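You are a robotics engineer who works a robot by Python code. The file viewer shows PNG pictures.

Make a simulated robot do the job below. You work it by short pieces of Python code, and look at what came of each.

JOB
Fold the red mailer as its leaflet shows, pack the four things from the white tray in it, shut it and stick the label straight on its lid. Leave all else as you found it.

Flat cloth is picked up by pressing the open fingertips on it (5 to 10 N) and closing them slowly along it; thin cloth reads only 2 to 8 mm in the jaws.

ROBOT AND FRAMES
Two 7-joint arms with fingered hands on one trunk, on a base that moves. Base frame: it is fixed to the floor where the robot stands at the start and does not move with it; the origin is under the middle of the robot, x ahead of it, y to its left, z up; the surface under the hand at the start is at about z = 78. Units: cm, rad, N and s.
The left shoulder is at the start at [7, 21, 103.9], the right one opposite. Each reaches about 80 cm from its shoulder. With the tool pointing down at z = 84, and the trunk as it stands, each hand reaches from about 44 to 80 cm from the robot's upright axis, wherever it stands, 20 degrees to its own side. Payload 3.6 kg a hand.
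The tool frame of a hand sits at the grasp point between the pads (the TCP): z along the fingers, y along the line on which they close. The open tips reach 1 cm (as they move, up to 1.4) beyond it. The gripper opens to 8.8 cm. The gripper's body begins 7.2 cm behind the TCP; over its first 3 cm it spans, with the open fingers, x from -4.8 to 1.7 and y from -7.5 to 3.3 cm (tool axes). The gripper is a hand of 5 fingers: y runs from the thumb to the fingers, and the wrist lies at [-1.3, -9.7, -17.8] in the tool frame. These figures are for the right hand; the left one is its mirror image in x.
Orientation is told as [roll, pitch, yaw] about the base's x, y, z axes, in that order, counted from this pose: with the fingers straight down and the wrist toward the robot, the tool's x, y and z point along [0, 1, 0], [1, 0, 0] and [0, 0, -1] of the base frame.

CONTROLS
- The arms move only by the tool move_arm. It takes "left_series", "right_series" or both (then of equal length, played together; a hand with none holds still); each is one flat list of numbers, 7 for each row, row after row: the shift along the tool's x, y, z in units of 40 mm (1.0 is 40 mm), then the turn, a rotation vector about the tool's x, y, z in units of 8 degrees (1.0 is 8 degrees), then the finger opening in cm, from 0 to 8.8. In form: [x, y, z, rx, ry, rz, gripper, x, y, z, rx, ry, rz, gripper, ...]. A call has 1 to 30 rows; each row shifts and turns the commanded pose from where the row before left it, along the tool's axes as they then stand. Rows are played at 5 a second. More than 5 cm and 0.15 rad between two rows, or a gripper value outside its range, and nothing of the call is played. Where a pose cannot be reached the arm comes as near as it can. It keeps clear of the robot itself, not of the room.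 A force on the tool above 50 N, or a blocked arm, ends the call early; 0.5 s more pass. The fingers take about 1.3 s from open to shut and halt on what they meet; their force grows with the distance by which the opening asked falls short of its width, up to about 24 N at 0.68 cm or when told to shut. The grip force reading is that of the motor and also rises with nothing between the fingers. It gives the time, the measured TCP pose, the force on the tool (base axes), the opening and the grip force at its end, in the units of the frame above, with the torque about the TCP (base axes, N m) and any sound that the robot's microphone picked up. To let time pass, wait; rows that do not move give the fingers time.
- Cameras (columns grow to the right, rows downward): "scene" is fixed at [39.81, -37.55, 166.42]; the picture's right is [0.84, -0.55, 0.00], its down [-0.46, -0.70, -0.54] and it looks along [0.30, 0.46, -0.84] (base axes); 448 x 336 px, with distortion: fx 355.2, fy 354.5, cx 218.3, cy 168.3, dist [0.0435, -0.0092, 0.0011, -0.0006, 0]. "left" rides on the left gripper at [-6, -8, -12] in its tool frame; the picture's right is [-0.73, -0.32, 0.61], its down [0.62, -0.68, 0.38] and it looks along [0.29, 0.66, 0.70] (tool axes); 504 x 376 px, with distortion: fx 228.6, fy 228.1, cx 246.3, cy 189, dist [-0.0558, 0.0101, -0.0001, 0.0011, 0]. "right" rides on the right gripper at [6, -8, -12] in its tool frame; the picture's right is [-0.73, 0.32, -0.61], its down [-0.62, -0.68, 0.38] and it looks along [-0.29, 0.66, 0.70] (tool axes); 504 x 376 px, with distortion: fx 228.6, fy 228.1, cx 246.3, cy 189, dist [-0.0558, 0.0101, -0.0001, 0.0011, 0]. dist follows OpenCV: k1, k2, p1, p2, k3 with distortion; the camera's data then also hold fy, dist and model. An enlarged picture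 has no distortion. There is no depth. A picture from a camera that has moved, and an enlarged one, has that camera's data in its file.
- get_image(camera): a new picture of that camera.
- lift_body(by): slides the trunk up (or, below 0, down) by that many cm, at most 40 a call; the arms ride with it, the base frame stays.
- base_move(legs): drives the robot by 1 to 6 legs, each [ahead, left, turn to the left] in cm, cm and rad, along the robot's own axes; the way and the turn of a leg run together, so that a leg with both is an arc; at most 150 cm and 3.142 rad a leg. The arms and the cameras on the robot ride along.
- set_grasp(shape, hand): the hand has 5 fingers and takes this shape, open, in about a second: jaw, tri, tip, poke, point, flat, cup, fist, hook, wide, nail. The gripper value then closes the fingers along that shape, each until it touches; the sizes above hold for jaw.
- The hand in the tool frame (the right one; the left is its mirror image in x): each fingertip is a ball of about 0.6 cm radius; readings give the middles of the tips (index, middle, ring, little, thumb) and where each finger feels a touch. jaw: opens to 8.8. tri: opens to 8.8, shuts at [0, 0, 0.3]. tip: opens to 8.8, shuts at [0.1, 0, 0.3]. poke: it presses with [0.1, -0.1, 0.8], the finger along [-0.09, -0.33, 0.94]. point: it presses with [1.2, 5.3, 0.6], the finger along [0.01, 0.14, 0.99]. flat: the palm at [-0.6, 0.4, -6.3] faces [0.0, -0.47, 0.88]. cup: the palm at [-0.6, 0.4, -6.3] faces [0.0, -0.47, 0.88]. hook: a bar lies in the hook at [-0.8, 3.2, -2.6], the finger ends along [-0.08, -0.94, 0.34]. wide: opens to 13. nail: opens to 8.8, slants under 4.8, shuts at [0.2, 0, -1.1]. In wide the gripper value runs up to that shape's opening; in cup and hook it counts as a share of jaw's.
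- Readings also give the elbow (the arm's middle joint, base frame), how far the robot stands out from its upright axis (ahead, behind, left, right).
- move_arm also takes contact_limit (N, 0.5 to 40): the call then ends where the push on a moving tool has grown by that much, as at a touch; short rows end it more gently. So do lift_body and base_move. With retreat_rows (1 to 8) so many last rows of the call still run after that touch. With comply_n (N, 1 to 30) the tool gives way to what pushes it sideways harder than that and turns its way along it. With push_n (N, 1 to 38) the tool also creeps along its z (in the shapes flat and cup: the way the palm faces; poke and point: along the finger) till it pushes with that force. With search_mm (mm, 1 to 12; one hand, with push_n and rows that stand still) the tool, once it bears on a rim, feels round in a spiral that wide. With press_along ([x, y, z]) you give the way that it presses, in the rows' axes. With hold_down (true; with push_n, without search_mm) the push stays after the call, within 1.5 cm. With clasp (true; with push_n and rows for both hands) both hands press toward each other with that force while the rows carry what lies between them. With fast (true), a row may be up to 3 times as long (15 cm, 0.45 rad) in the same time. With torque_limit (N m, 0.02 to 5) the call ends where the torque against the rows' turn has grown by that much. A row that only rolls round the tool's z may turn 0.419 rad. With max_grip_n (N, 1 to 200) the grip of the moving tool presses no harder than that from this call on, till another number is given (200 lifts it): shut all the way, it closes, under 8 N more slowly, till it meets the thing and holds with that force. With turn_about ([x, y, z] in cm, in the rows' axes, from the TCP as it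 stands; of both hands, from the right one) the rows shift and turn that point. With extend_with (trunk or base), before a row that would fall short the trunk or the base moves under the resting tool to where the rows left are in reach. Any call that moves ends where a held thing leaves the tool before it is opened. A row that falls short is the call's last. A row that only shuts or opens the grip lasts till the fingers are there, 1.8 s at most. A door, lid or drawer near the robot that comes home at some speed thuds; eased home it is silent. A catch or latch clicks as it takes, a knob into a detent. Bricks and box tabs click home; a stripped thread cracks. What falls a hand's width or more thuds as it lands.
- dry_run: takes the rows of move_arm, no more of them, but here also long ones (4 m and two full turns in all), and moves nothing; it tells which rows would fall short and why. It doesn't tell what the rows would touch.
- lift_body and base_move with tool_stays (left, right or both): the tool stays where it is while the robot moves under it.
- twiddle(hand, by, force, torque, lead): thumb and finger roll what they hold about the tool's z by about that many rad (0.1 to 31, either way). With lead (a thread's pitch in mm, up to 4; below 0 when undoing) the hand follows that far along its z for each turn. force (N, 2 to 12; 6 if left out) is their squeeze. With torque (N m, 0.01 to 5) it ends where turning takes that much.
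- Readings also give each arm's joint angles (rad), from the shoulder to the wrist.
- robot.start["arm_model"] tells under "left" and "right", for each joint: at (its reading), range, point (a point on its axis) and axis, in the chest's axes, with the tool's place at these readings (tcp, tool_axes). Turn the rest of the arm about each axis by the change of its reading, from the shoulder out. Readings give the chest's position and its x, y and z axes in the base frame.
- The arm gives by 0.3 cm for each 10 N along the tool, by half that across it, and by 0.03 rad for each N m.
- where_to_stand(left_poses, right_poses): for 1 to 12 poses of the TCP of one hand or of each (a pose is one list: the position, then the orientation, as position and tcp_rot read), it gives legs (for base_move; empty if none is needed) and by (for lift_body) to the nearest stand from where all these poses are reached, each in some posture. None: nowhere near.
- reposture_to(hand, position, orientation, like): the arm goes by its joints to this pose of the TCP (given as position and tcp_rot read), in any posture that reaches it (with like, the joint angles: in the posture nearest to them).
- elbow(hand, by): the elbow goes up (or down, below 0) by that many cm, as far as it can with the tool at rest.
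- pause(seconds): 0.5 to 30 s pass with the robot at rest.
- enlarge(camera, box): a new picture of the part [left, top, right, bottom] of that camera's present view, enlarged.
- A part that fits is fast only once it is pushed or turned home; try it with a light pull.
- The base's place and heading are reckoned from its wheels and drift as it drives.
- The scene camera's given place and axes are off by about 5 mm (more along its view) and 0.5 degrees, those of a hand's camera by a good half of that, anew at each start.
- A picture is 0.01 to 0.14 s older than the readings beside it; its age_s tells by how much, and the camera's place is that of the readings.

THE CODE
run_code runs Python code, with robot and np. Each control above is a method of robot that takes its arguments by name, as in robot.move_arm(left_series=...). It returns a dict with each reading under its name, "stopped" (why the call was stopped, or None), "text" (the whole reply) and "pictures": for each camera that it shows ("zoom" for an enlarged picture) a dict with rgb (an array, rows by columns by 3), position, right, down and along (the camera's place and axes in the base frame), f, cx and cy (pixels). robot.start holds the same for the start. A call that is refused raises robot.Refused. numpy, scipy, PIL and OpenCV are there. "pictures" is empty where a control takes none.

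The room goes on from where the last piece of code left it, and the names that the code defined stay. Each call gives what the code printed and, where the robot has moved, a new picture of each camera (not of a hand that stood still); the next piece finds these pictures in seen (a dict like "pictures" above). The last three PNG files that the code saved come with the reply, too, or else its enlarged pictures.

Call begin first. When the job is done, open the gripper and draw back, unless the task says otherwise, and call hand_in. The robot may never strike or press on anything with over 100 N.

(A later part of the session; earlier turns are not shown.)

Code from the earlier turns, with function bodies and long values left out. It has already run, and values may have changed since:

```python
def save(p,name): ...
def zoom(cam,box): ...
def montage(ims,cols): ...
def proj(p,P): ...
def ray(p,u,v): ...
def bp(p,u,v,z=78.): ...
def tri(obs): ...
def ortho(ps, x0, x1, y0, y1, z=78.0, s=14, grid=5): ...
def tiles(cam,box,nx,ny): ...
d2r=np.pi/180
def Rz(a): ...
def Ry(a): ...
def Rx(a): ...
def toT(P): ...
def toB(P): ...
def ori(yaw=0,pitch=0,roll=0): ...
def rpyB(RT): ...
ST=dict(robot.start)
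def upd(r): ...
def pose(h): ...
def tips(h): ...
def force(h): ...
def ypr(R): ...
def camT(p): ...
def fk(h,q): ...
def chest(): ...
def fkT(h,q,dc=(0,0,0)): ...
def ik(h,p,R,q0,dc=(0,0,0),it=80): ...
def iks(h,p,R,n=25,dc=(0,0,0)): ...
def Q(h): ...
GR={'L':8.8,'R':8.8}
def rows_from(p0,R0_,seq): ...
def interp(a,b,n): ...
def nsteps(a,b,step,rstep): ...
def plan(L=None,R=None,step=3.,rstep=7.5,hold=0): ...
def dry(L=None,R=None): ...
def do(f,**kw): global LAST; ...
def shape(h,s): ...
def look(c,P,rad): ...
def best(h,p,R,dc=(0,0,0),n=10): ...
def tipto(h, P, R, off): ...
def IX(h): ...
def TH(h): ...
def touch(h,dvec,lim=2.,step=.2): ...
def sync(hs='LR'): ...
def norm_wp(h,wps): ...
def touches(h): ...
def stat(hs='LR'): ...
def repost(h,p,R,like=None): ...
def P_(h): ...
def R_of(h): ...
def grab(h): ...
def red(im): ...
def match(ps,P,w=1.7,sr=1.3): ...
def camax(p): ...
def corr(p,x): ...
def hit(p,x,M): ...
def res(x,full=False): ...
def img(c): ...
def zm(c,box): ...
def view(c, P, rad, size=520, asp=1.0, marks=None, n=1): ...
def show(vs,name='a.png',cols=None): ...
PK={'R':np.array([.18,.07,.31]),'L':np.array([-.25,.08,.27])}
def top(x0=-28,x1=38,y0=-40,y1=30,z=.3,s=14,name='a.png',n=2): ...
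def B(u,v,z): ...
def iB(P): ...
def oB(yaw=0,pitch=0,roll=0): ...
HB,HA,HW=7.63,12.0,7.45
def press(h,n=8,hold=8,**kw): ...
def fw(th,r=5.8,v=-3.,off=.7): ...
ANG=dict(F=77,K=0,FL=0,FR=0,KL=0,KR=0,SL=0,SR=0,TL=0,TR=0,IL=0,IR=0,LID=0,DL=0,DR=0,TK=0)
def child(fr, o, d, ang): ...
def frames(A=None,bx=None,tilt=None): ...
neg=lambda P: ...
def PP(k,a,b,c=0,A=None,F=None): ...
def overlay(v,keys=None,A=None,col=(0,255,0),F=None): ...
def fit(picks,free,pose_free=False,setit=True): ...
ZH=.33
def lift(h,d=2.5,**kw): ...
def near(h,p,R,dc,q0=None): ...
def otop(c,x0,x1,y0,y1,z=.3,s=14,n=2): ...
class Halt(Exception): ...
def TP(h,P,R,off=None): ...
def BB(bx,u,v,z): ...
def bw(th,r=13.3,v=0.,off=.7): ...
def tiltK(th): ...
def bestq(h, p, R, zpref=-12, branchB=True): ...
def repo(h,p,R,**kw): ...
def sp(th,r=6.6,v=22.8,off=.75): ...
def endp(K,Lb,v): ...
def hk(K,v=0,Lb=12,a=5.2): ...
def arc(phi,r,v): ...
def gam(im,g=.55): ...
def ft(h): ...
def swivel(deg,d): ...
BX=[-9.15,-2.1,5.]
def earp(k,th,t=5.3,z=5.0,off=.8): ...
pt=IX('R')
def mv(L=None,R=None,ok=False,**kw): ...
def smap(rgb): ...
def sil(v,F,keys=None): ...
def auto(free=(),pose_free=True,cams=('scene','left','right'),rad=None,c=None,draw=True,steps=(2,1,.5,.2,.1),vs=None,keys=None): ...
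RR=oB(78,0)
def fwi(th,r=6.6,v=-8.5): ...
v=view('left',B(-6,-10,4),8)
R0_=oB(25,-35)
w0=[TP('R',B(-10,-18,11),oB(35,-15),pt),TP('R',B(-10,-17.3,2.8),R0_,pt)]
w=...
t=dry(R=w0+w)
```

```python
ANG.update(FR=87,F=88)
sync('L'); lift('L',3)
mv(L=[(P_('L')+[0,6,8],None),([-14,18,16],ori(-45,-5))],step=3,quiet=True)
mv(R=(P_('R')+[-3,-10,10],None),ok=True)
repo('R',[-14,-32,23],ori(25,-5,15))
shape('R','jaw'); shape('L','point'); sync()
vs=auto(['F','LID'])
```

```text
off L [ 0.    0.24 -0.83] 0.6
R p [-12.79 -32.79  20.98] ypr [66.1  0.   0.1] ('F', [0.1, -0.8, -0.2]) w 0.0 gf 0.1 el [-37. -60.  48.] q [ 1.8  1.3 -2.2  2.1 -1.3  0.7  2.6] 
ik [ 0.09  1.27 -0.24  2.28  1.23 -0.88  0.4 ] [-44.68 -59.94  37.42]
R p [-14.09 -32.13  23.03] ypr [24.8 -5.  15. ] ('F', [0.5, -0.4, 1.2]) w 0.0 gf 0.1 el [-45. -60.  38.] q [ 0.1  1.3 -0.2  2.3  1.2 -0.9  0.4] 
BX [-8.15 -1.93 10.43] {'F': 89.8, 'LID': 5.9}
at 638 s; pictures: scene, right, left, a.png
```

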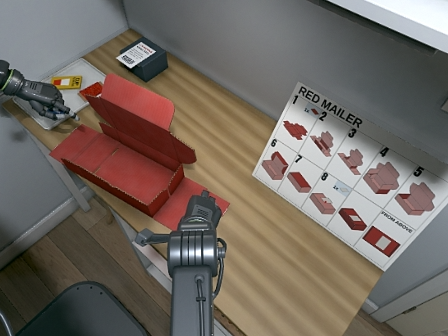

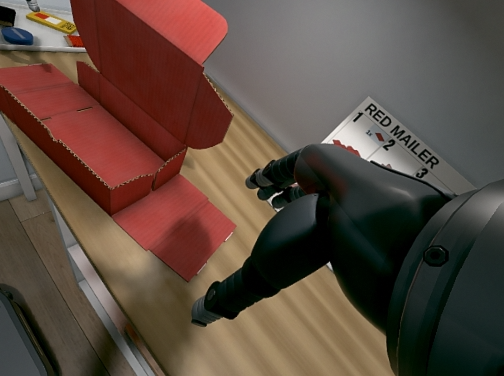

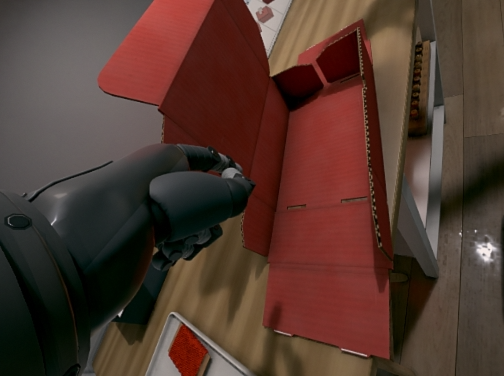

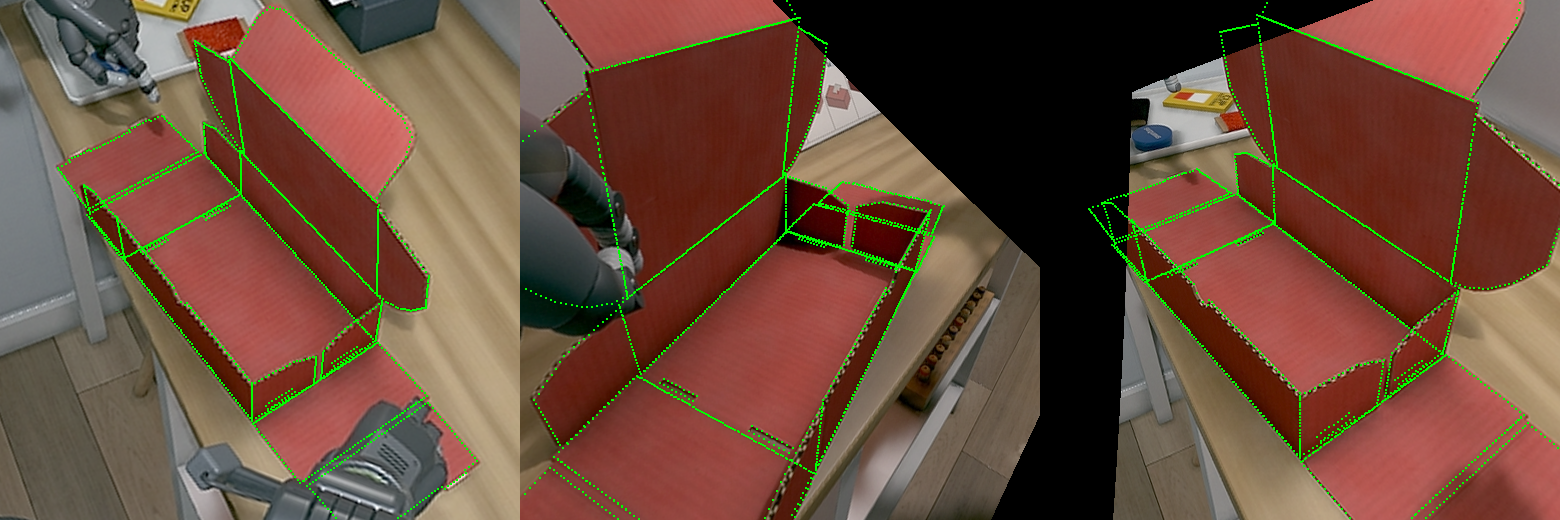

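```python
def wallgrip(h,bx,z=5.6,v=None,roll=None):
    s=1 if h=='L' else -1; v=3.5*s if v is None else v
    return BB(bx,-HB,v,z),ori(bx[2],0,-25*s if roll is None else roll)
def slide(h,bx1,v=None,roll=None,back=True):
    g0,Rg=wallgrip(h,BX,v=v,roll=roll); bx0=np.array(BX); bx1=np.array(bx1,float)
    path=[wallgrip(h,bx0+(bx1-bx0)*s,v=v,roll=roll) for s in(.5,1)]
    w=[(g0+[0,0,8],Rg,4.5),(g0,Rg,4.5)]
    t=dry(**{h:w+path})
    if 'every row' not in t: raise Halt('reach')
    mv(**{h:w[0]},hold=1,quiet=True); mv(**{h:w[1]},step=1.5,contact_limit=4,quiet=True)
    mv(**{h:(None,None,0.)},hold=6)
    mv(**{h:path},step=.8,rstep=2,hold=2)
    mv(**{h:(None,None,4.5)},hold=3,quiet=True)
    mv(**{h:(P_(h)+[0,0,7],None)},step=2,quiet=True); BX[:]=bx1.tolist()
print(ST['left_fingertips'])
slide('R',[-13,-9.5,0])
mv(R=([-14,-30,15],ori(40,-5)),quiet=True)
shape('R','fist'); shape('R','poke'); GR['R']=0.; shape('L','jaw'); shape('L','point'); GR['L']=8.8; do(robot.pause,seconds=.5); sync(); print(IX('R'),ST['left_fingertips'])
vs=auto(['F','LID'])
```

```text
[[-1.16, 5.39, -0.06], [0.83, -0.61, -4.66], [2.16, -0.88, -4.89], [3.19, -1.05, -5.01], [-1.49, 2.79, -2.34]]
every row is in reach
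right fingertips at the last pose, as now bent (base frame): [[44.4, 9.6, 83.6], [44.7, 8.4, 82.9], [45.0, 7.1, 82.6], [45.1, 5.2, 83.4], [34.7, 6.5, 83.5]]
R p [-15.03  -6.68   5.51] ypr [10.9 -0.1 25. ] ('Fm', [-0.0, 0.2, 0.1]) w 0.0 gf 24.0 el [-41. -40.  18.] q [ 0.2  0.4 -0.8  1.9  0.2 -1.   0.9] {'i': [-15.2, -6.0, 5.4], 'm': [-15.0, -7.5, 4.9], 'r': [-14.8, -8.8, 4.5], 'l': [-14.5, -10.3, 4.9], 't': [-15.3, -6.7, 5.3]}
R p [-20.6  -12.95   5.65] ypr [ 0.1 -0.  25.3] ('Fm', [-0.1, 0.2, 0.2]) w 0.0 gf 24.0 el [-49. -44.  19.] q [-0.1  0.5 -0.8  2.2 -0.  -1.   1.1] {'i': [-20.6, -12.2, 5.5], 'm': [-20.7, -13.6, 5.1], 'r': [-20.8, -15.0, 4.7], 'l': [-21.0, -16.7, 5.0], 't': [-20.8, -12.9, 5.5]}
[0.2  0.05 0.31] [[-1.1, 4.99, 0.23], [0.78, -0.62, -4.92], [2.1, -0.7, -5.35], [3.08, -0.77, -5.52], [-1.54, 2.57, -2.37]]
BX [-12.52 -10.17  -2.82] {'F': 82.6, 'LID': -0.3}
at 664 s; pictures: scene, right, a.png
```

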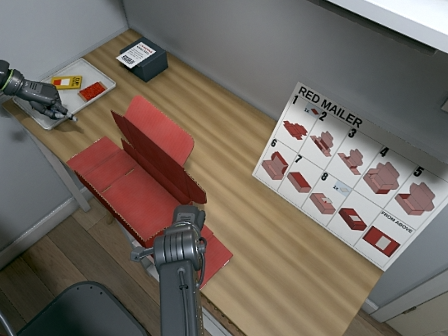

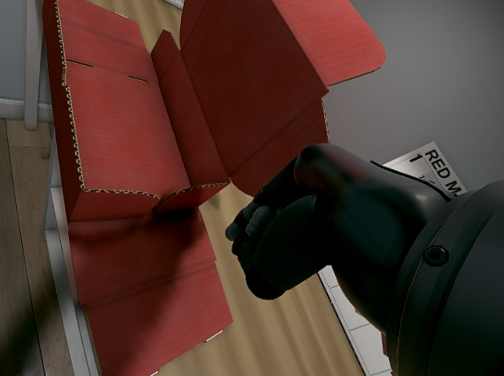

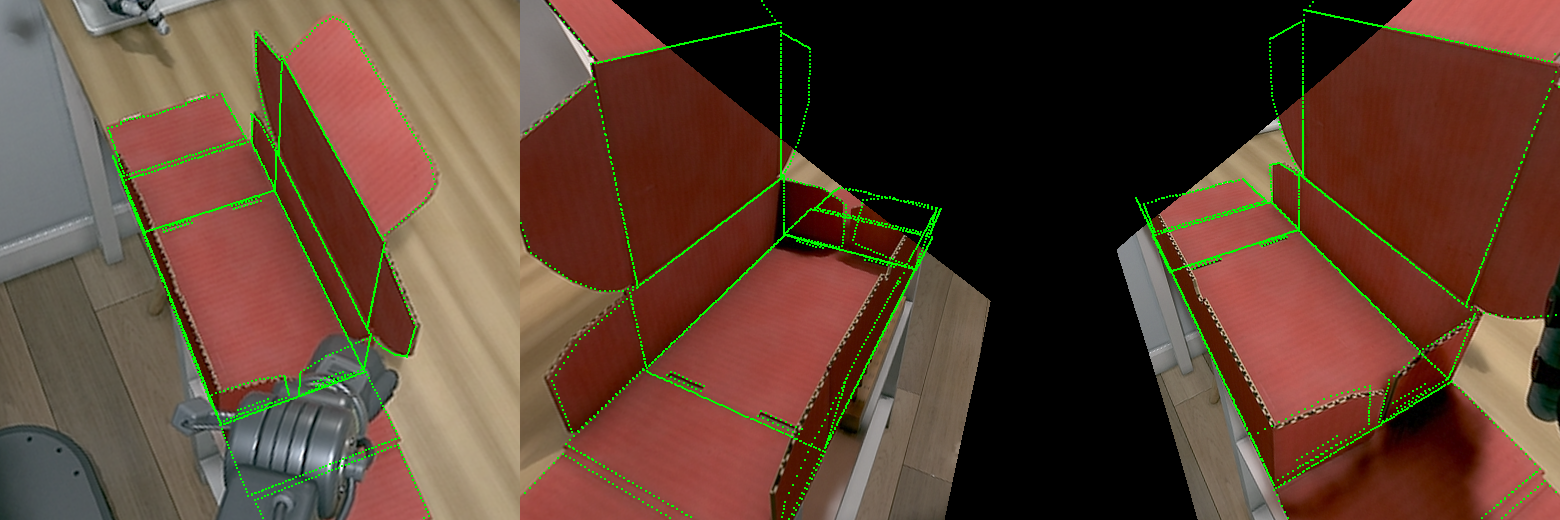

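```python
ANG['F']=90.5
auto(['K','LID'],vs=vs,draw=False)
RR=oB(55)
mv(R=[TP('R',B(-1,-8,13),RR,PK['R']),TP('R',B(-.5,-1.5,11),RR,PK['R'])],step=3,quiet=True)
mv(R=TP('R',B(-.5,-1.5,1.4),RR,PK['R']),step=2,contact_limit=5,hold=1)
press('R',18,hold=10,hold_down=True)
pt=IX('L'); RL=oB(-45,0)
mv(L=[TP('L',B(5,23,10),RL,pt),TP('L',B(9.5,22,5),RL,pt)],step=2.5)
mv(L=TP('L',B(9.5,17.7,5),RL,pt),step=1,hold=2,contact_limit=4)
print(iB(tips('L')))
vs=auto(['K','LID'],draw=False)
show([overlay(view('right',B(4,14,4),9),['base','F','FL','K','KL']),overlay(view('left',B(7,16,5),7),['base','K','KL','DL']),overlay(view('scene',B(3,12,5),12),['base','K','KL','DL','F','FL'])])
```

```text
BX [-12.52 -10.17  -2.82] {'K': 90.2, 'LID': -0.3}
R p [-12.84 -11.85   1.5 ] ypr [52.2  0.  -0.1] ('F', [-0.1, -0.9, -0.4]) w 0.0 gf 0.0 el [-36. -43.  22.] q [ 0.4  0.5 -1.   1.8  0.6 -0.9  0.1] 
  + {'right_still pressing with': 18}
R p [-12.47 -11.61   1.09] ypr [52.2 -0.7  0.1] ('Fm', [2.2, 0.3, 16.2]) w 0.0 gf 0.0 el [-36. -43.  22.] q [ 0.4  0.5 -1.   1.7  0.6 -0.9  0.1] {'i': [-12.8, -11.3, 0.2]}
  + {'right_still pressing with': 18}
L p [-4.51 15.99  5.3 ] ypr [-47.9   0.2  -0.1] ('F', [-0.1, -0.1, -0.6]) w 0.0 gf 0.1 el [-35.  35.  34.] q [ 0.8  1.  -1.2  1.5  1.5 -0.6 -0.5] 
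  + {'right_still pressing with': 18}
L p [-4.86 11.63  5.18] ypr [-47.9   0.2  -0.1] ('Fm', [0.2, 0.1, 0.1]) w 0.0 gf 0.0 el [-34.  34.  33.] q [ 0.8  0.9 -1.2  1.6  1.3 -0.7 -0.3] 
[[ 9.48 17.73  5.02]
 [ 6.71 23.14 10.1 ]
 [ 7.59 24.13 10.53]
 [ 8.24 24.87 10.7 ]
 [ 7.31 19.24  7.55]]
BX [-12.77 -10.05  -3.13] {'K': 88.7, 'LID': 1.4}
at 679 s; pictures: scene, right, left, a.png
```

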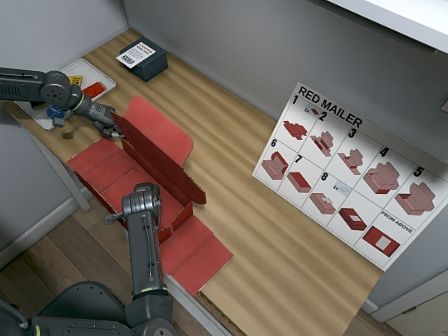

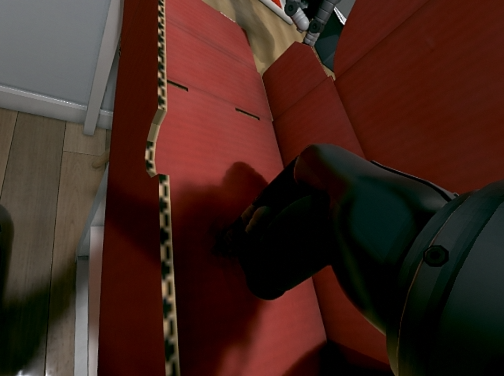

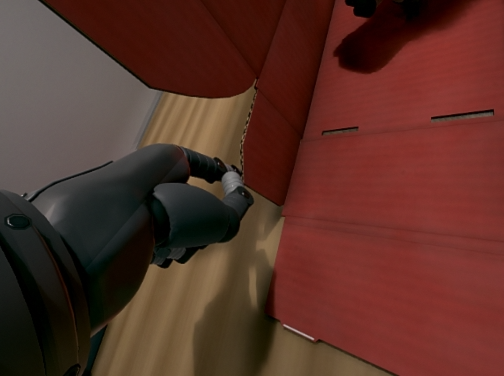

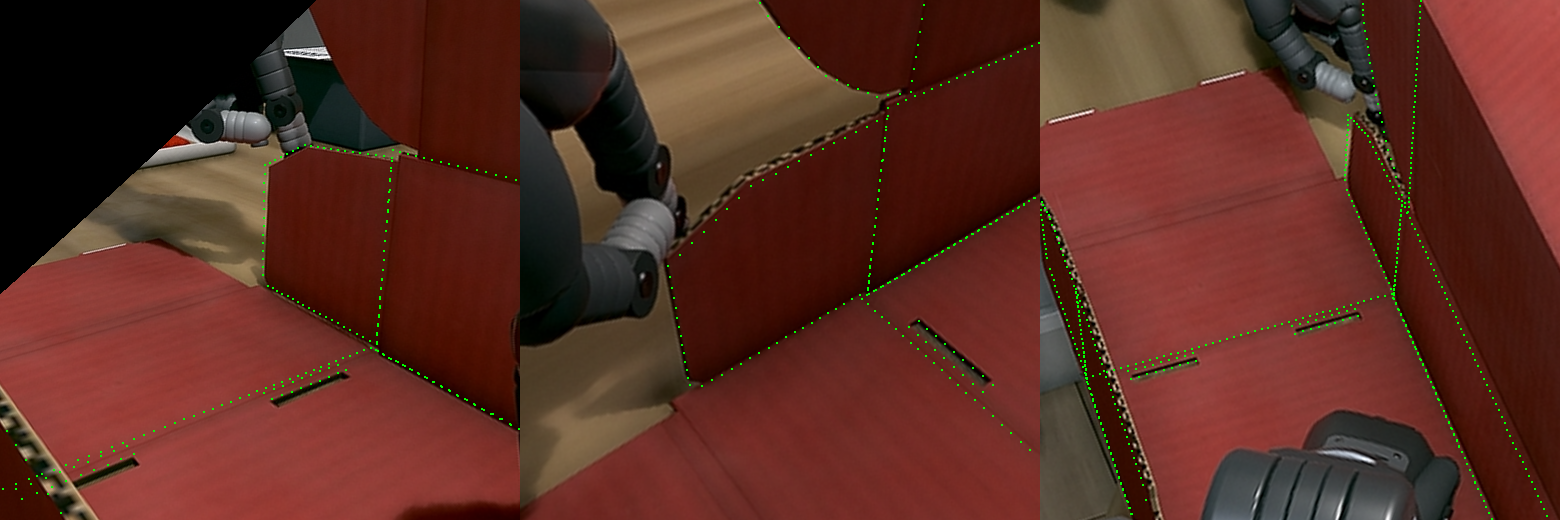

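```python
BX[1]-=.15
RL=oB(-45,0)
w=[TP('L',earp('KL',th,t,z),RL,pt) for th,t,z in[(0,5.8,4.8),(20,5.7,4.8),(40,5.4,4.9),(60,5.3,5.1),(80,5.3,5.2),(100,5.3,5.2),(118,5.3,5.2),(133,5.3,5.2)]]
mv(L=w,step=.6,hold=2,contact_limit=5)
print(iB(tips('L')[0]))
v1=view('right',B(4,10,4),8)
mv(L=[TP('L',earp('KL',th,z=5.2),RL,pt) for th in(115,95,75)]+[TP('L',earp('KL',60,z=10),RL,pt)],step=1.5,hold=5)
v2=view('right',B(4,10,4),8); v3=view('left',B(3,10,4),10)
ks=['base','K','KL','SL','F','FL']
show([overlay(v1,ks,A=dict(KL=130)),overlay(v2,ks,A=dict(KL=88)),overlay(v3,ks,A=dict(KL=88))])
```

```text
+ {'right_still pressing with': 18}
  + {'right_still pressing with': 18}
L p [-11.72   2.88   5.48] ypr [-48.1   0.1  -0.2] ('Fm', [-0.4, 1.1, 0.2]) w 8.04 gf 0.1 el [-35.  33.  30.] q [ 0.7  0.9 -1.2  1.9  0.8 -0.8  0.2] {'i': [-8.5, -2.0, 5.8]}
[3.26 8.71 5.43]
  + {'right_still pressing with': 18}
L p [-11.1    9.27  10.12] ypr [-48.1   0.1  -0.2] ('Fm', [-0.1, -0.1, 0.1]) w 8.04 gf 0.2 el [-37.  37.  34.] q [ 0.7  1.1 -1.2  2.   1.1 -0.7  0. ]
at 690 s; pictures: scene, left, a.png
```

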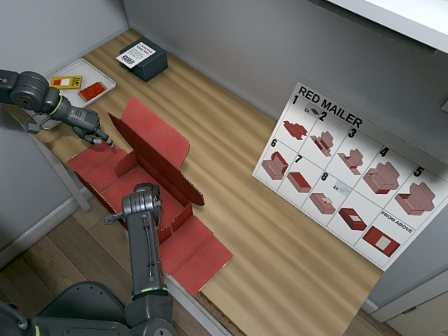

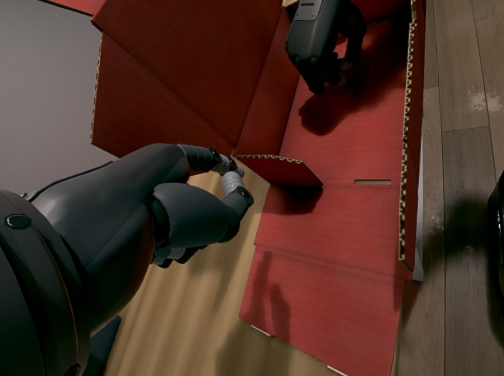

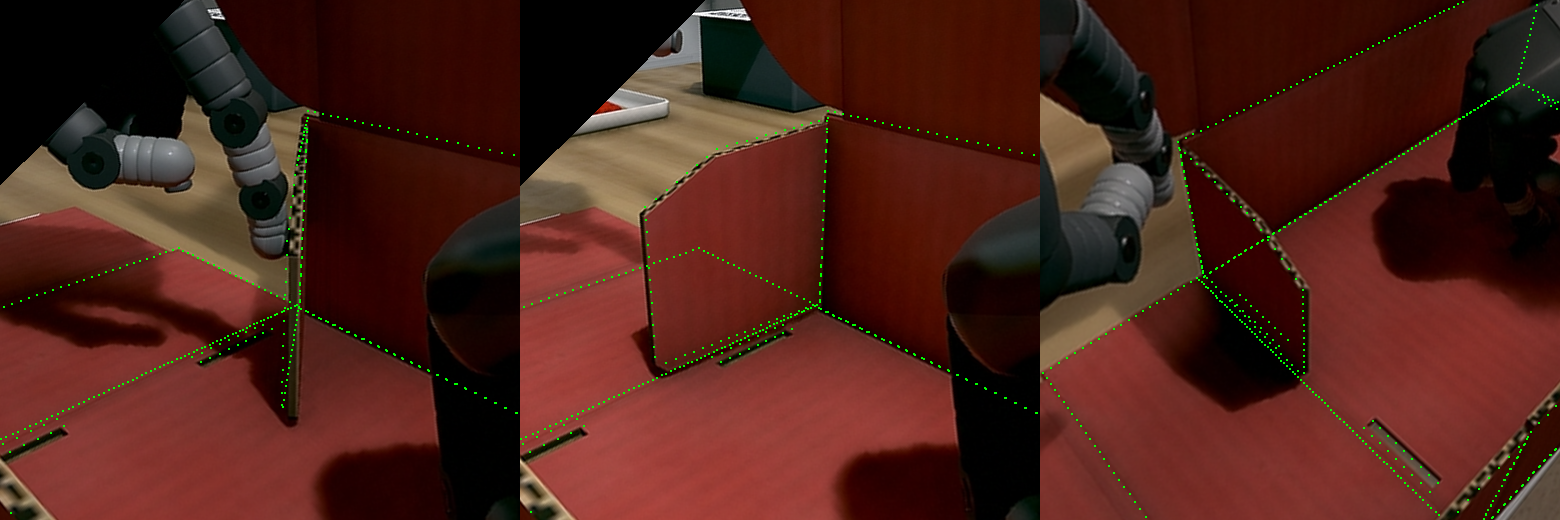

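```python
ANG.update(KL=88,K=90)
w0=[TP('L',B(-10,18,11),oB(-38,-15),pt),TP('L',B(-10,17.3,2.8),oB(-30,-33),pt)]
w=[TP('L',earp('FL',th,t,z),oB(-y,p_),pt) for th,t,z,y,p_ in[(0,5.6,2.8,30,-33),(20,5.6,2.8,35,-33),(40,5.5,2.8,45,-33),(60,5.4,3.2,55,-26),(80,5.3,4.2,60,-14),(100,5.3,5.1,64,-3),(118,5.3,5.3,68,0),(132,5.3,5.3,70,0)]]
t=dry(L=w0+w)
if 'every row' in t:
    mv(L=w0,step=2.5,hold=1,contact_limit=4); print(iB(tips('L')[0]))
    mv(L=w[:4],step=.6,rstep=4,hold=1,contact_limit=5)
    mv(L=w[4:],step=.6,rstep=4,hold=2,contact_limit=5)
    print(iB(tips('L')[0]))
    v1=view('right',B(-3,10,4),8)
    mv(L=[TP('L',earp('FL',th,z=5.3),oB(-y),pt) for th,y in((115,68),(95,62),(75,55))]+[TP('L',earp('FL',60,z=11),oB(-45),pt)],step=1.5,hold=5)
    v2=view('right',B(-3,10,4),8); v3=view('left',B(0,11,4),10)
    ks=['base','F','FL','KL','SL']
    show([overlay(v1,ks,A=dict(FL=130)),overlay(v2,ks,A=dict(FL=88)),overlay(v3,ks,A=dict(FL=88))])
```

```text
every row is in reach
left fingertips at the last pose, as now bent (base frame): [[41.7, 20.1, 83.4], [40.2, 26.2, 88.4], [41.2, 27.1, 88.8], [42.1, 27.6, 89.1], [40.0, 22.3, 85.7]]
  + {'right_still pressing with': 18}
L p [-24.78  10.84   0.16] ypr [-33.5 -32.9   0.3] ('F', [0.6, 0.4, 0.0]) w 8.04 gf 0.1 el [-54.  37.  30.] q [-0.4  1.  -0.7  1.9 -2.  -0.4  2.6] 
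[-9.89 17.03  3.06]
  + {'right_still pressing with': 18}
L p [-16.95   9.69   1.25] ypr [-58.2 -26.1   0.1] ('F', [-0.4, 0.6, -0.1]) w 8.04 gf 0.0 el [-32.  36.  39.] q [ 1.2  1.  -2.4  1.7 -2.  -0.6  3. ] {'i': [-15.0, 4.8, 3.4]}
  + {'right_still pressing with': 18}
L p [-15.88   4.     5.41] ypr [-73.    0.1  -0.2] ('Fm', [0.7, 0.6, 0.6]) w 0.0 gf 0.0 el [-30.  34.  40.] q [ 1.3  0.9 -2.   1.9 -1.8  0.4  2.8] {'i': [-15.7, -2.0, 5.7]}
[-3.16  8.59  5.44]
  + {'right_still pressing with': 18}
L p [-17.81   9.53  11.24] ypr [-48.4   0.1   0.2] ('Fm', [-0.0, 0.3, 0.1]) w 0.0 gf 0.0 el [-47.  35.  28.] q [ 0.   0.9 -0.4  2.2 -2.2  1.   3. ]
at 712 s; pictures: scene, left, a.png
```

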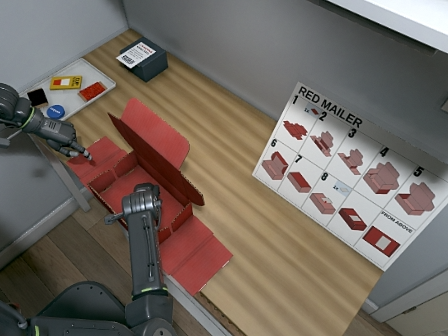

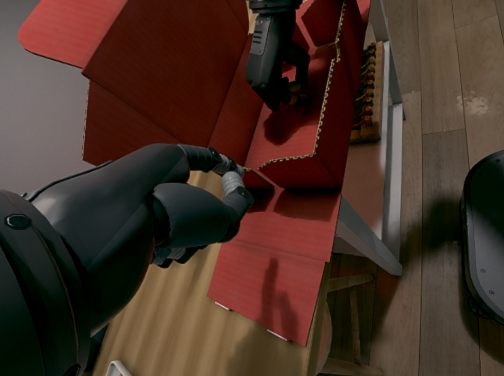

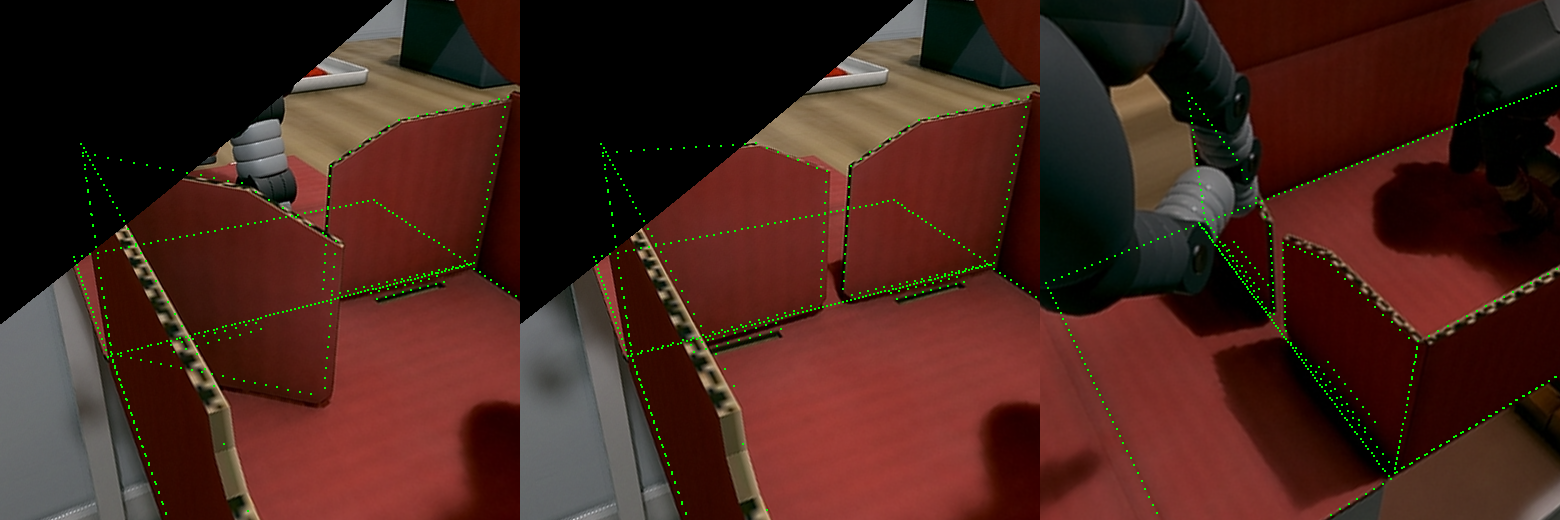

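```python
ANG.update(FL=88)
sync('R'); lift('R',3)
mv(R=[(P_('R')+[0,0,8],None),([-16,-32,15],ori(45,-10))],step=2.5)
mv(L=(P_('L')+[2,4,11],None),ok=True)
repo('L',[-14,10,23],ori(-45,0))
shape('L','fist'); shape('L','poke'); GR['L']=0.; shape('R','flat'); GR['R']=8.8; do(robot.pause,seconds=.5); sync(); print(IX('L'))
vs=auto(['K','LID','TK'])
v=view('right',B(6,-13,11),9); show([overlay(v),overlay(view('left',B(6,12,11),9))],'b.png')
```

```text
off R [-0.2  -0.38 -0.76] 0.5
R p [-15.83 -31.82  14.9 ] ypr [45.2 -9.9 -0.3] ('F', [0.3, -0.1, 0.2]) w 0.0 gf 0.1 el [-45. -61.  39.] q [ 0.1  1.4 -0.6  2.2  1.  -0.5  0.1] 
L p [-15.84  13.55  22.39] ypr [-48.4   0.2   0.2] ('F', [0.1, -0.1, 0.8]) w 0.0 gf 0.0 el [-44.  38.  31.] q [ 0.1  1.  -0.1  2.3 -1.9  1.3  3. ] 
ik [ 0.95  1.27 -1.1   2.27  1.24 -0.95  0.19] [-39.4   39.62  41.07]
L p [-13.97  10.03  22.96] ypr [-45.   -0.1  -0.2] ('F', [0.5, -1.1, -0.6]) w 0.0 gf 0.0 el [-39.  40.  41.] q [ 0.9  1.3 -1.1  2.3  1.2 -0.9  0.2] 
[-0.17  0.13  0.28]
BX [-12.69 -10.24  -2.63] {'K': 90.5, 'LID': 3.1, 'TK': -45.9}
at 727 s; pictures: scene, right, left, a.png, b.png
```

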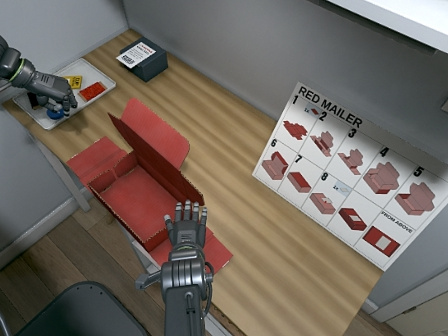

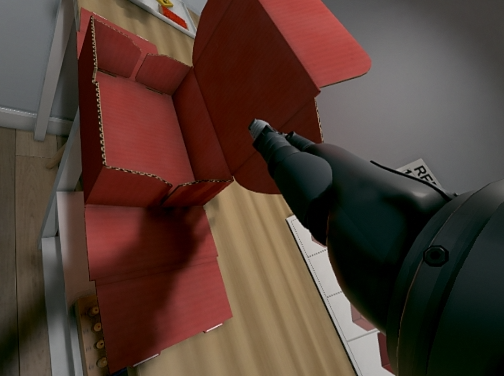

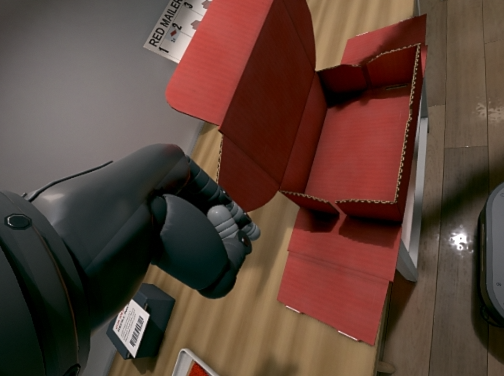

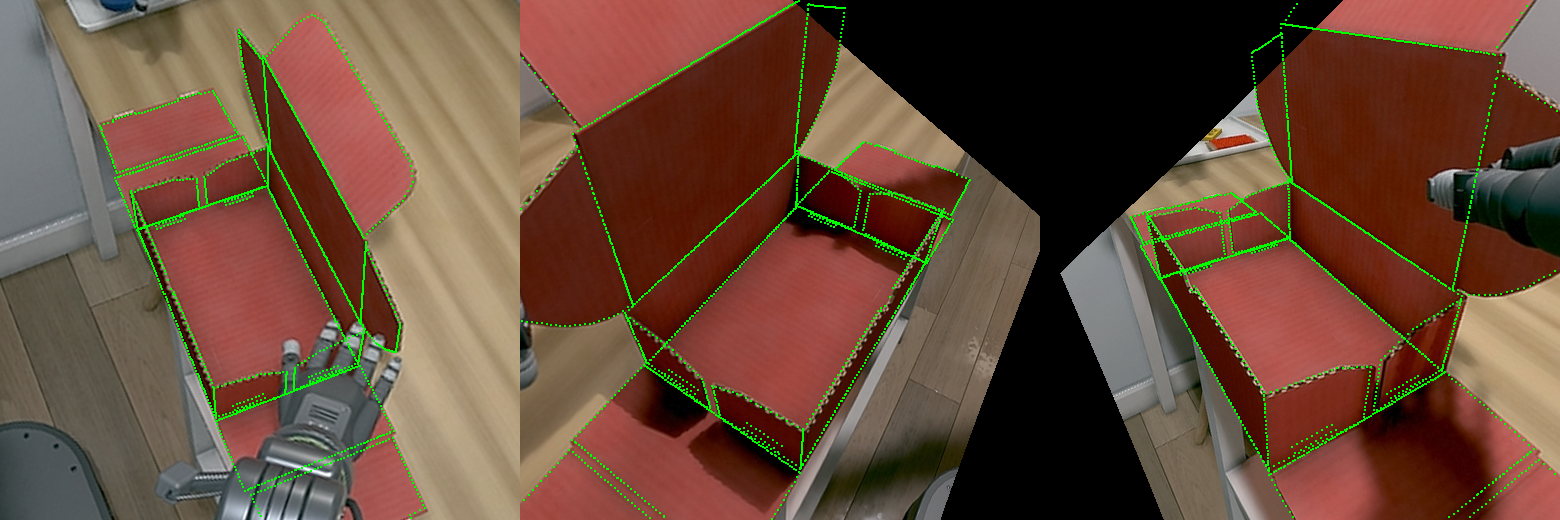

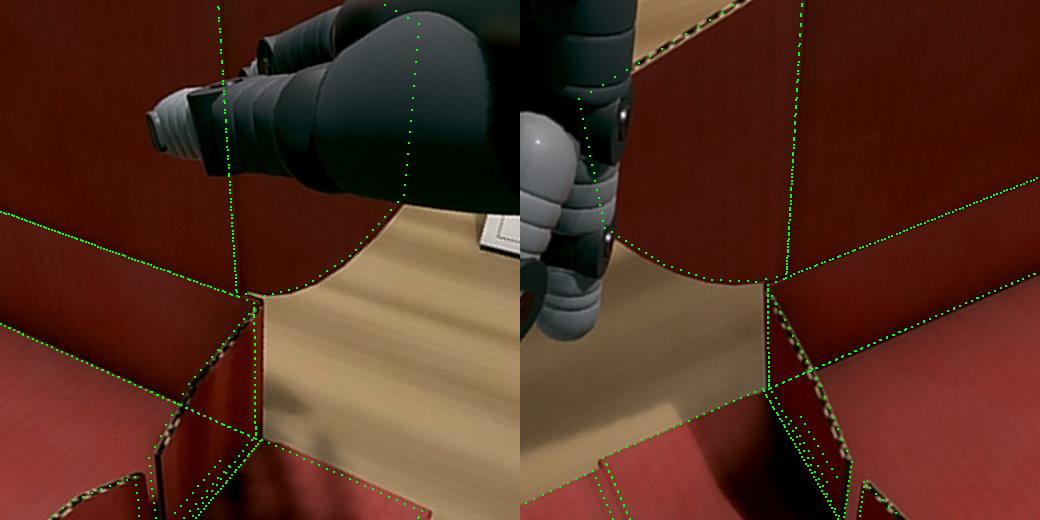

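```python
def hold(h,u,v,yaw=55,n=18):
    s=1 if h=='R' else -1; R=oB(s*yaw)
    mv(**{h:[TP(h,B(u-.5,v-3*s,13),R,PK[h]),TP(h,B(u,v,11),R,PK[h])]},step=3,quiet=True)
    mv(**{h:TP(h,B(u,v,1.5),R,PK[h])},step=2,contact_limit=5,hold=1,quiet=True)
    press(h,n,hold=10,hold_down=True)
def unhold(h,up=11):
    sync(h); mv(**{h:(P_(h)+[0,0,2.5],None)},step=.8,hold=2,quiet=True); sync(h); mv(**{h:(P_(h)+[-.5,0,up-2.5],None)},step=2,quiet=True)
hold('L',-.8,3.5)
RR=oB(30,-25)
mv(R=TP('R',B(4.5,-6,19),RR),step=2.5)
mv(R=TP('R',B(11.5,-6,18.5),RR),step=.6,hold=2,contact_limit=5)
mv(R=[TP('R',B(4,-6,19),RR),TP('R',B(-2,-22,16),oB(45,-20))],step=2,hold=6)
vs=auto(['K','LID','TK'])
```

```text
+ {'left_still pressing with': 18}
L p [-13.15  -6.71   1.22] ypr [-57.4  -0.3   0. ] ('Fm', [1.9, -1.2, 15.4]) w 0.0 gf 0.2 el [-32.  26.  26.] q [ 0.7  0.6 -1.4  1.7  0.7 -0.7  0.1] {'i': [-13.4, -7.1, 0.4]}
  + {'left_still pressing with': 18}
R p [-15.34 -19.02  13.81] ypr [ 27.4 -25.    0.3] ('F', [0.4, 0.1, 1.0]) w 8.04 gf 0.0 el [-49. -49.  22.] q [-0.1  0.7 -0.6  2.3  0.  -0.8  0.5] 
  + {'left_still pressing with': 18}
R p [ -8.44 -19.25  13.62] ypr [ 27.4 -25.    0.3] ('Fm', [-0.1, 0.2, 0.2]) w 8.04 gf 0.0 el [-43. -48.  22.] q [ 0.1  0.6 -0.6  2.1  0.2 -0.8  0.5] 
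  + {'left_still pressing with': 18}
R p [-22.05 -36.69  11.53] ypr [ 42.3 -20.5  -0. ] ('Fm', [-0.3, -0.2, 0.2]) w 8.04 gf 0.1 el [-51. -61.  42.] q [-1.2  1.4  0.3  2.2  0.2  0.   0.7] 
BX [-12.62 -10.42  -2.75] {'K': 89.8, 'LID': -3.9, 'TK': -41.6}
at 747 s; pictures: scene, right, left, a.png
```

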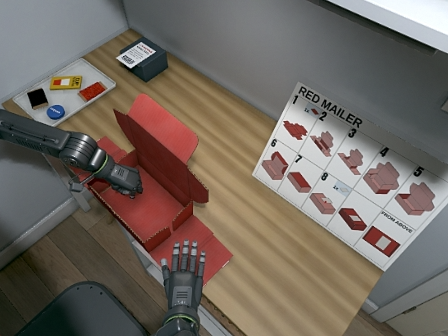

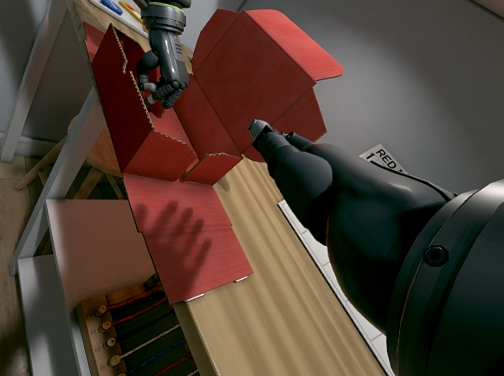

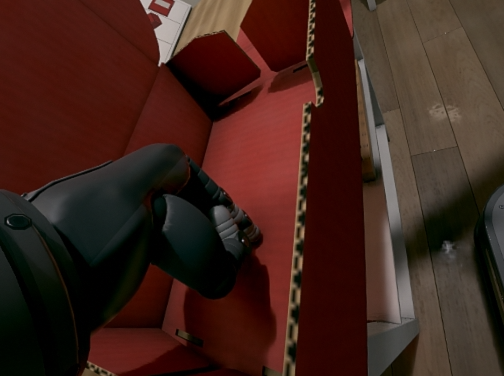

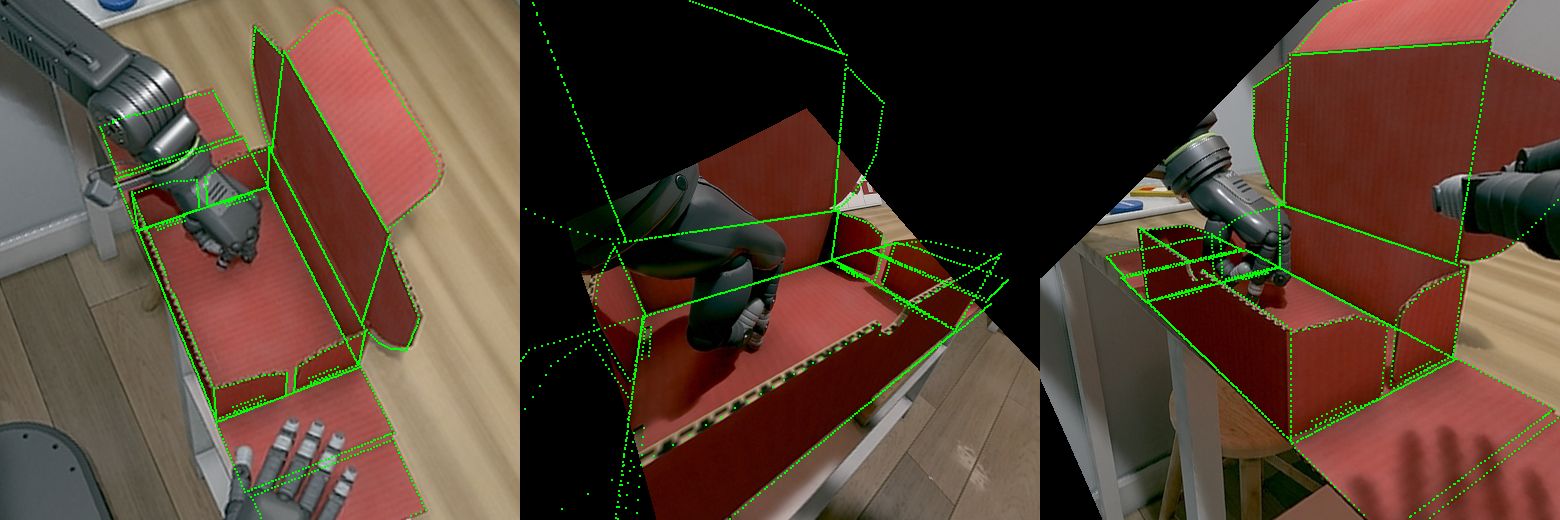

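```python
def sw(s,th,r=12.5,u=-1.,off=.75):
    t=th*d2r; return B(u,s*(HA+r*np.cos(t)+off*np.sin(t)),ZH+r*np.sin(t)-off*np.cos(t))
def fl(s,ph,rho=5.,u=-1.,off=.75):
    # fingertip on outer face of inner flap bent by ph from upright
    a=ph*d2r; v0=HA-.6*np.sin(a/2); z0=ZH+7.5+.6*np.cos(a/2)
    return B(u,s*(v0-rho*np.sin(a)+off*np.cos(a)),z0+rho*np.cos(a)+off*np.sin(a))
r=do(robot.elbow,hand='right',by=-14); stat('R')
print(PP('IR',4.4,7.2),PP('IR',4.4,-7.2))
Ra=oB(45,-28)
wa=[TP('R',B(-10.5,-24.5,10),Ra),TP('R',B(-10.5,-24.5,-1.5),Ra),TP('R',B(-6.8,-24,-1.5),Ra)]
wb=[TP('R',B(-6.6,-24,1.6),Ra),TP('R',sw(-1,14,u=-5),oB(52,-28)),TP('R',sw(-1,28,u=-2.5),oB(62,-28))]+[TP('R',sw(-1,t),oB(y,-28)) for t,y in[(45,72),(62,78),(80,80),(92,80)]]
wc=[TP('R',fl(-1,p),oB(80,pp)) for p,pp in[(20,-26),(45,-22),(70,-15),(95,-5),(110,0)]]
dry(R=wa+wb+wc);
```

```text
R p [-22.07 -36.67  11.53] ypr [ 42.3 -20.5  -0. ] ('F', [-0.7, 0.3, -0.6]) w 8.04 gf 0.1 el [-61. -52.  28.] q [-0.7  0.7  0.3  2.2 -1.7  0.7  2.3] 
[ -6.6  -35.24   0.33] [-20.99 -34.55   0.33]
every row is in reach
right fingertips at the last pose, as now bent (base frame): [[45.4, 4.8, 85.9], [47.3, 5.4, 85.1], [49.1, 5.2, 86.0], [51.1, 3.2, 86.9], [43.1, 1.4, 87.8]]
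at 749 s; pictures: scene
```

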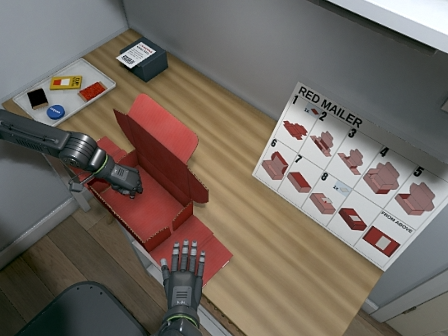

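```python
wa[2]=TP('R',B(-7.0,-24,-1.5),Ra)
mv(R=wa[:2],step=3,quiet=True); mv(R=wa[2],step=1,contact_limit=4,hold=1); print(tips('R')); stat('L')
mv(R=wb[0],step=.6,contact_limit=7,hold=2)
mv(R=wb[1:3],step=.8,rstep=3,contact_limit=7,hold=2)
mv(R=wb[3:5],step=.8,rstep=3,contact_limit=7,hold=2)
A_=dict(SR=55,TR=9,IR=9)
show([overlay(view('left',B(0,-16,6),10),A=A_),overlay(view('right',B(0,-14,6),12),A=A_),overlay(view('scene',B(0,-10,6),18),A=A_)])
```

```text
+ {'left_still pressing with': 18}
  + {'left_still pressing with': 18}
R p [-26.53 -37.98  -7.12] ypr [ 42.4 -28.2  -0.2] ('F', [0.5, -0.5, -0.4]) w 8.04 gf 0.1 el [-61. -42.  21.] q [-0.5  0.4  0.2  1.5 -1.2  0.9  1.2] 
[[-22.72 -33.1   -1.44]
 [-20.76 -33.97  -1.93]
 [-19.99 -35.76  -1.23]
 [-20.36 -38.59  -1.41]
 [-27.1  -33.92  -1.34]]
L p [-13.3   -6.52   1.22] ypr [-57.6  -0.3  -0. ] ('F', [-1.6, 2.4, 17.6]) w 0.0 gf 0.1 el [-32.  26.  27.] q [ 0.7  0.6 -1.4  1.7  0.7 -0.7  0.1] {'i': [-13.4, -7.1, 0.2]}
  + {'left_still pressing with': 18}
R p [-26.09 -37.85  -4.1 ] ypr [ 42.4 -28.2  -0.1] ('Fm', [-0.1, -0.2, -0.6]) w 8.04 gf 0.0 el [-62. -43.  22.] q [-0.6  0.4  0.3  1.6 -1.3  0.9  1.3] {'r': [-20.8, -36.6, 2.7]}
  + {'left_still pressing with': 18}
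R p [-20.64 -39.26  -0.09] ypr [ 59.3 -28.2  -0.3] ('Fm', [-3.0, 0.4, -1.7]) w 0.0 gf 0.2 el [-55. -49.  23.] q [-0.4  0.6  0.1  1.5 -1.2  1.1  1.4] {'i': [-18.0, -33.3, 6.0], 'm': [-16.4, -33.3, 5.9]}
  + {'left_still pressing with': 18}
R p [-17.1  -35.44   5.67] ypr [ 75.1 -28.5  -0.3] ('Fm', [0.2, -0.7, -0.1]) w 8.06 gf 0.1 el [-49. -52.  25.] q [-0.1  0.8 -0.1  1.6 -1.2  1.2  1.5] {'m': [-14.7, -28.2, 11.6]}
at 764 s; pictures: scene, right, a.png
```

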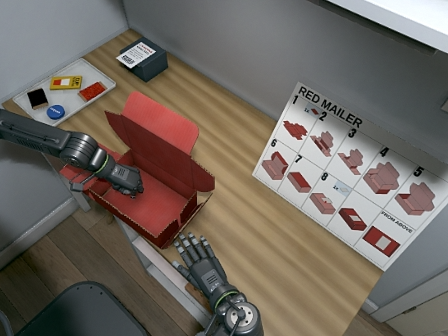

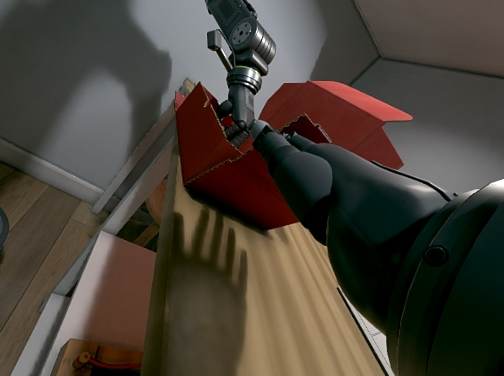

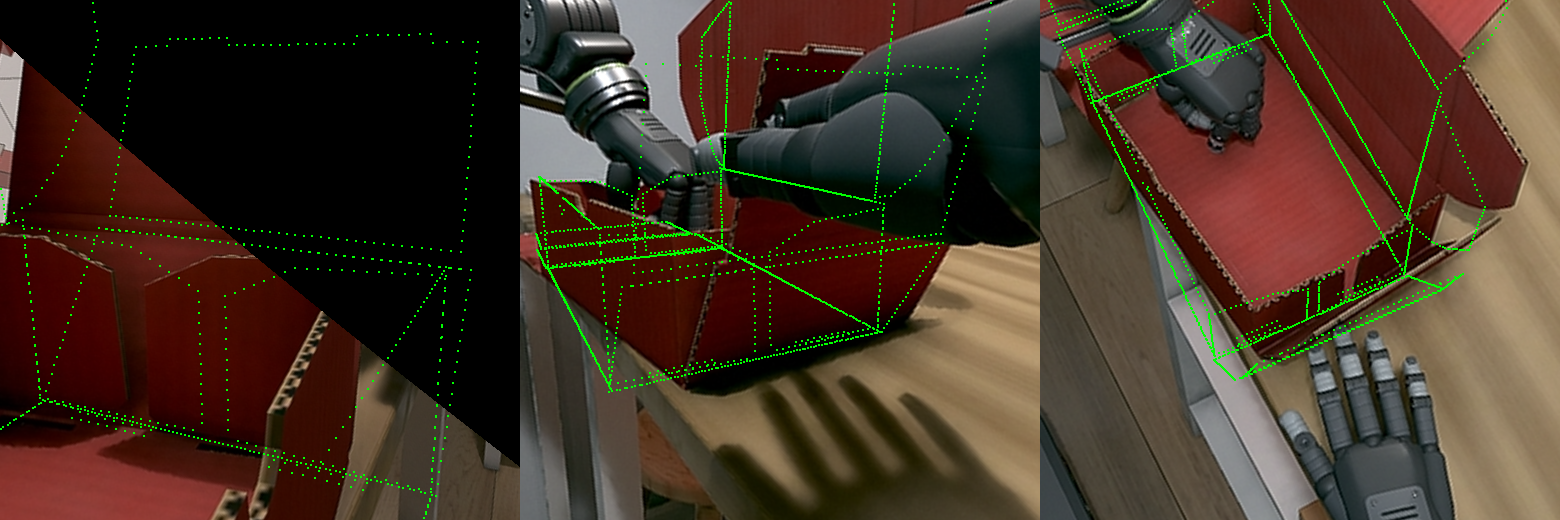

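```python
stat('L')
ANG.update(SR=60,TR=4,IR=4); BX[2]=8; BX[0]=-12
vs=auto(['SR','TR','LID'],steps=(3,1.5,.7,.3,.1))
```

```text
L p [-13.11  -6.5    1.13] ypr [-57.5  -0.5   0.1] ('Fm', [2.0, 1.2, 18.8]) w 0.0 gf 0.0 el [-32.  27.  27.] q [ 0.7  0.6 -1.4  1.7  0.7 -0.7  0.1] {'i': [-13.1, -7.3, 0.2]}
BX [-11.63 -10.39   6.48] {'SR': 66.4, 'TR': 46.0, 'LID': -3.5}
at 764 s; pictures: a.png
```

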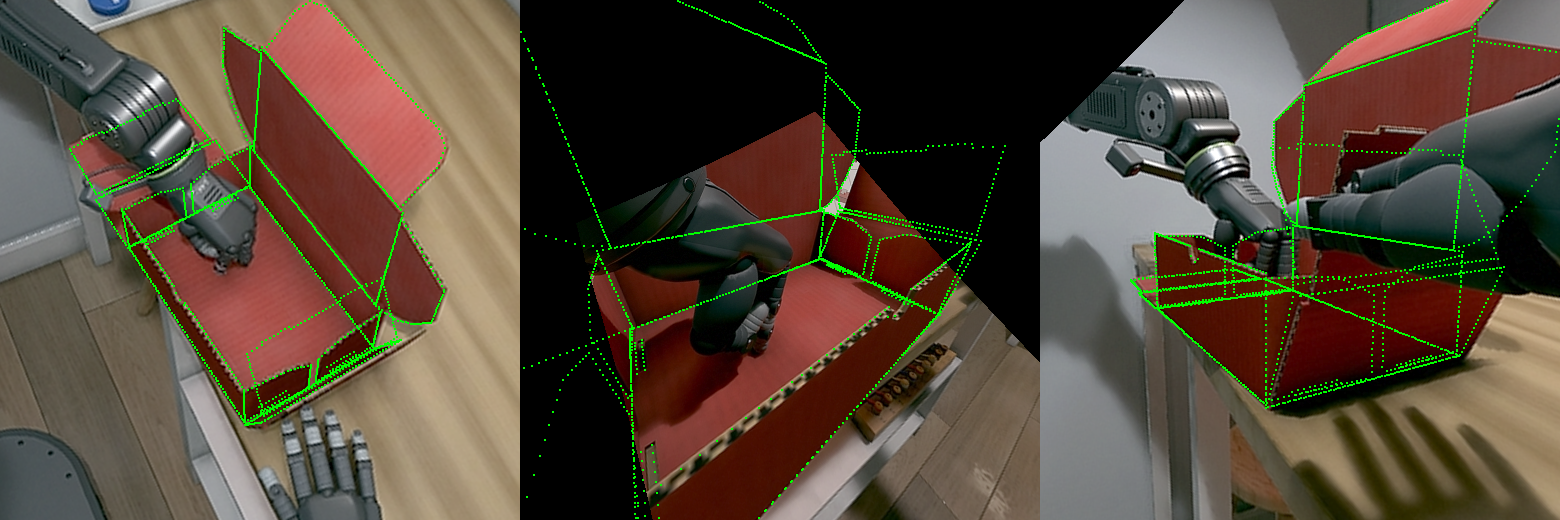

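```python
ANG.update(SR=60,TR=4,IR=4)
wb2=[TP('R',sw(-1,t,u=-.5),oB(y,-28)) for t,y in[(62,72),(78,76),(90,78)]]
wc=[TP('R',fl(-1,p,u=-.5),oB(78,pp)) for p,pp in[(20,-26),(45,-22),(70,-15),(95,-5),(110,0)]]
dry(R=wb2+wc)
mv(R=wb2,step=.7,rstep=3,contact_limit=6,hold=2)
A_=dict(SR=86,TR=4,IR=4)
show([overlay(view('left',B(2,-12,8),10),A=A_),overlay(view('right',B(0,-12,8),12),A=A_),overlay(view('scene',B(3,-12,8),12),A=A_)])
```

```text
every row is in reach
right fingertips at the last pose, as now bent (base frame): [[48.1, 5.1, 85.8], [49.7, 6.3, 85.3], [51.6, 5.9, 85.8], [53.8, 4.3, 86.9], [46.1, 1.5, 87.7]]
  + {'left_still pressing with': 18}
R p [-12.24 -30.05   7.56] ypr [ 84.6 -28.6  -0.1] ('Fm', [0.3, -0.3, 0.0]) w 8.06 gf 0.1 el [-41. -51.  25.] q [ 0.2  0.8 -0.4  1.5 -1.2  1.2  1.6] {'m': [-11.1, -22.4, 13.5]}
at 769 s; pictures: scene, right, a.png
```

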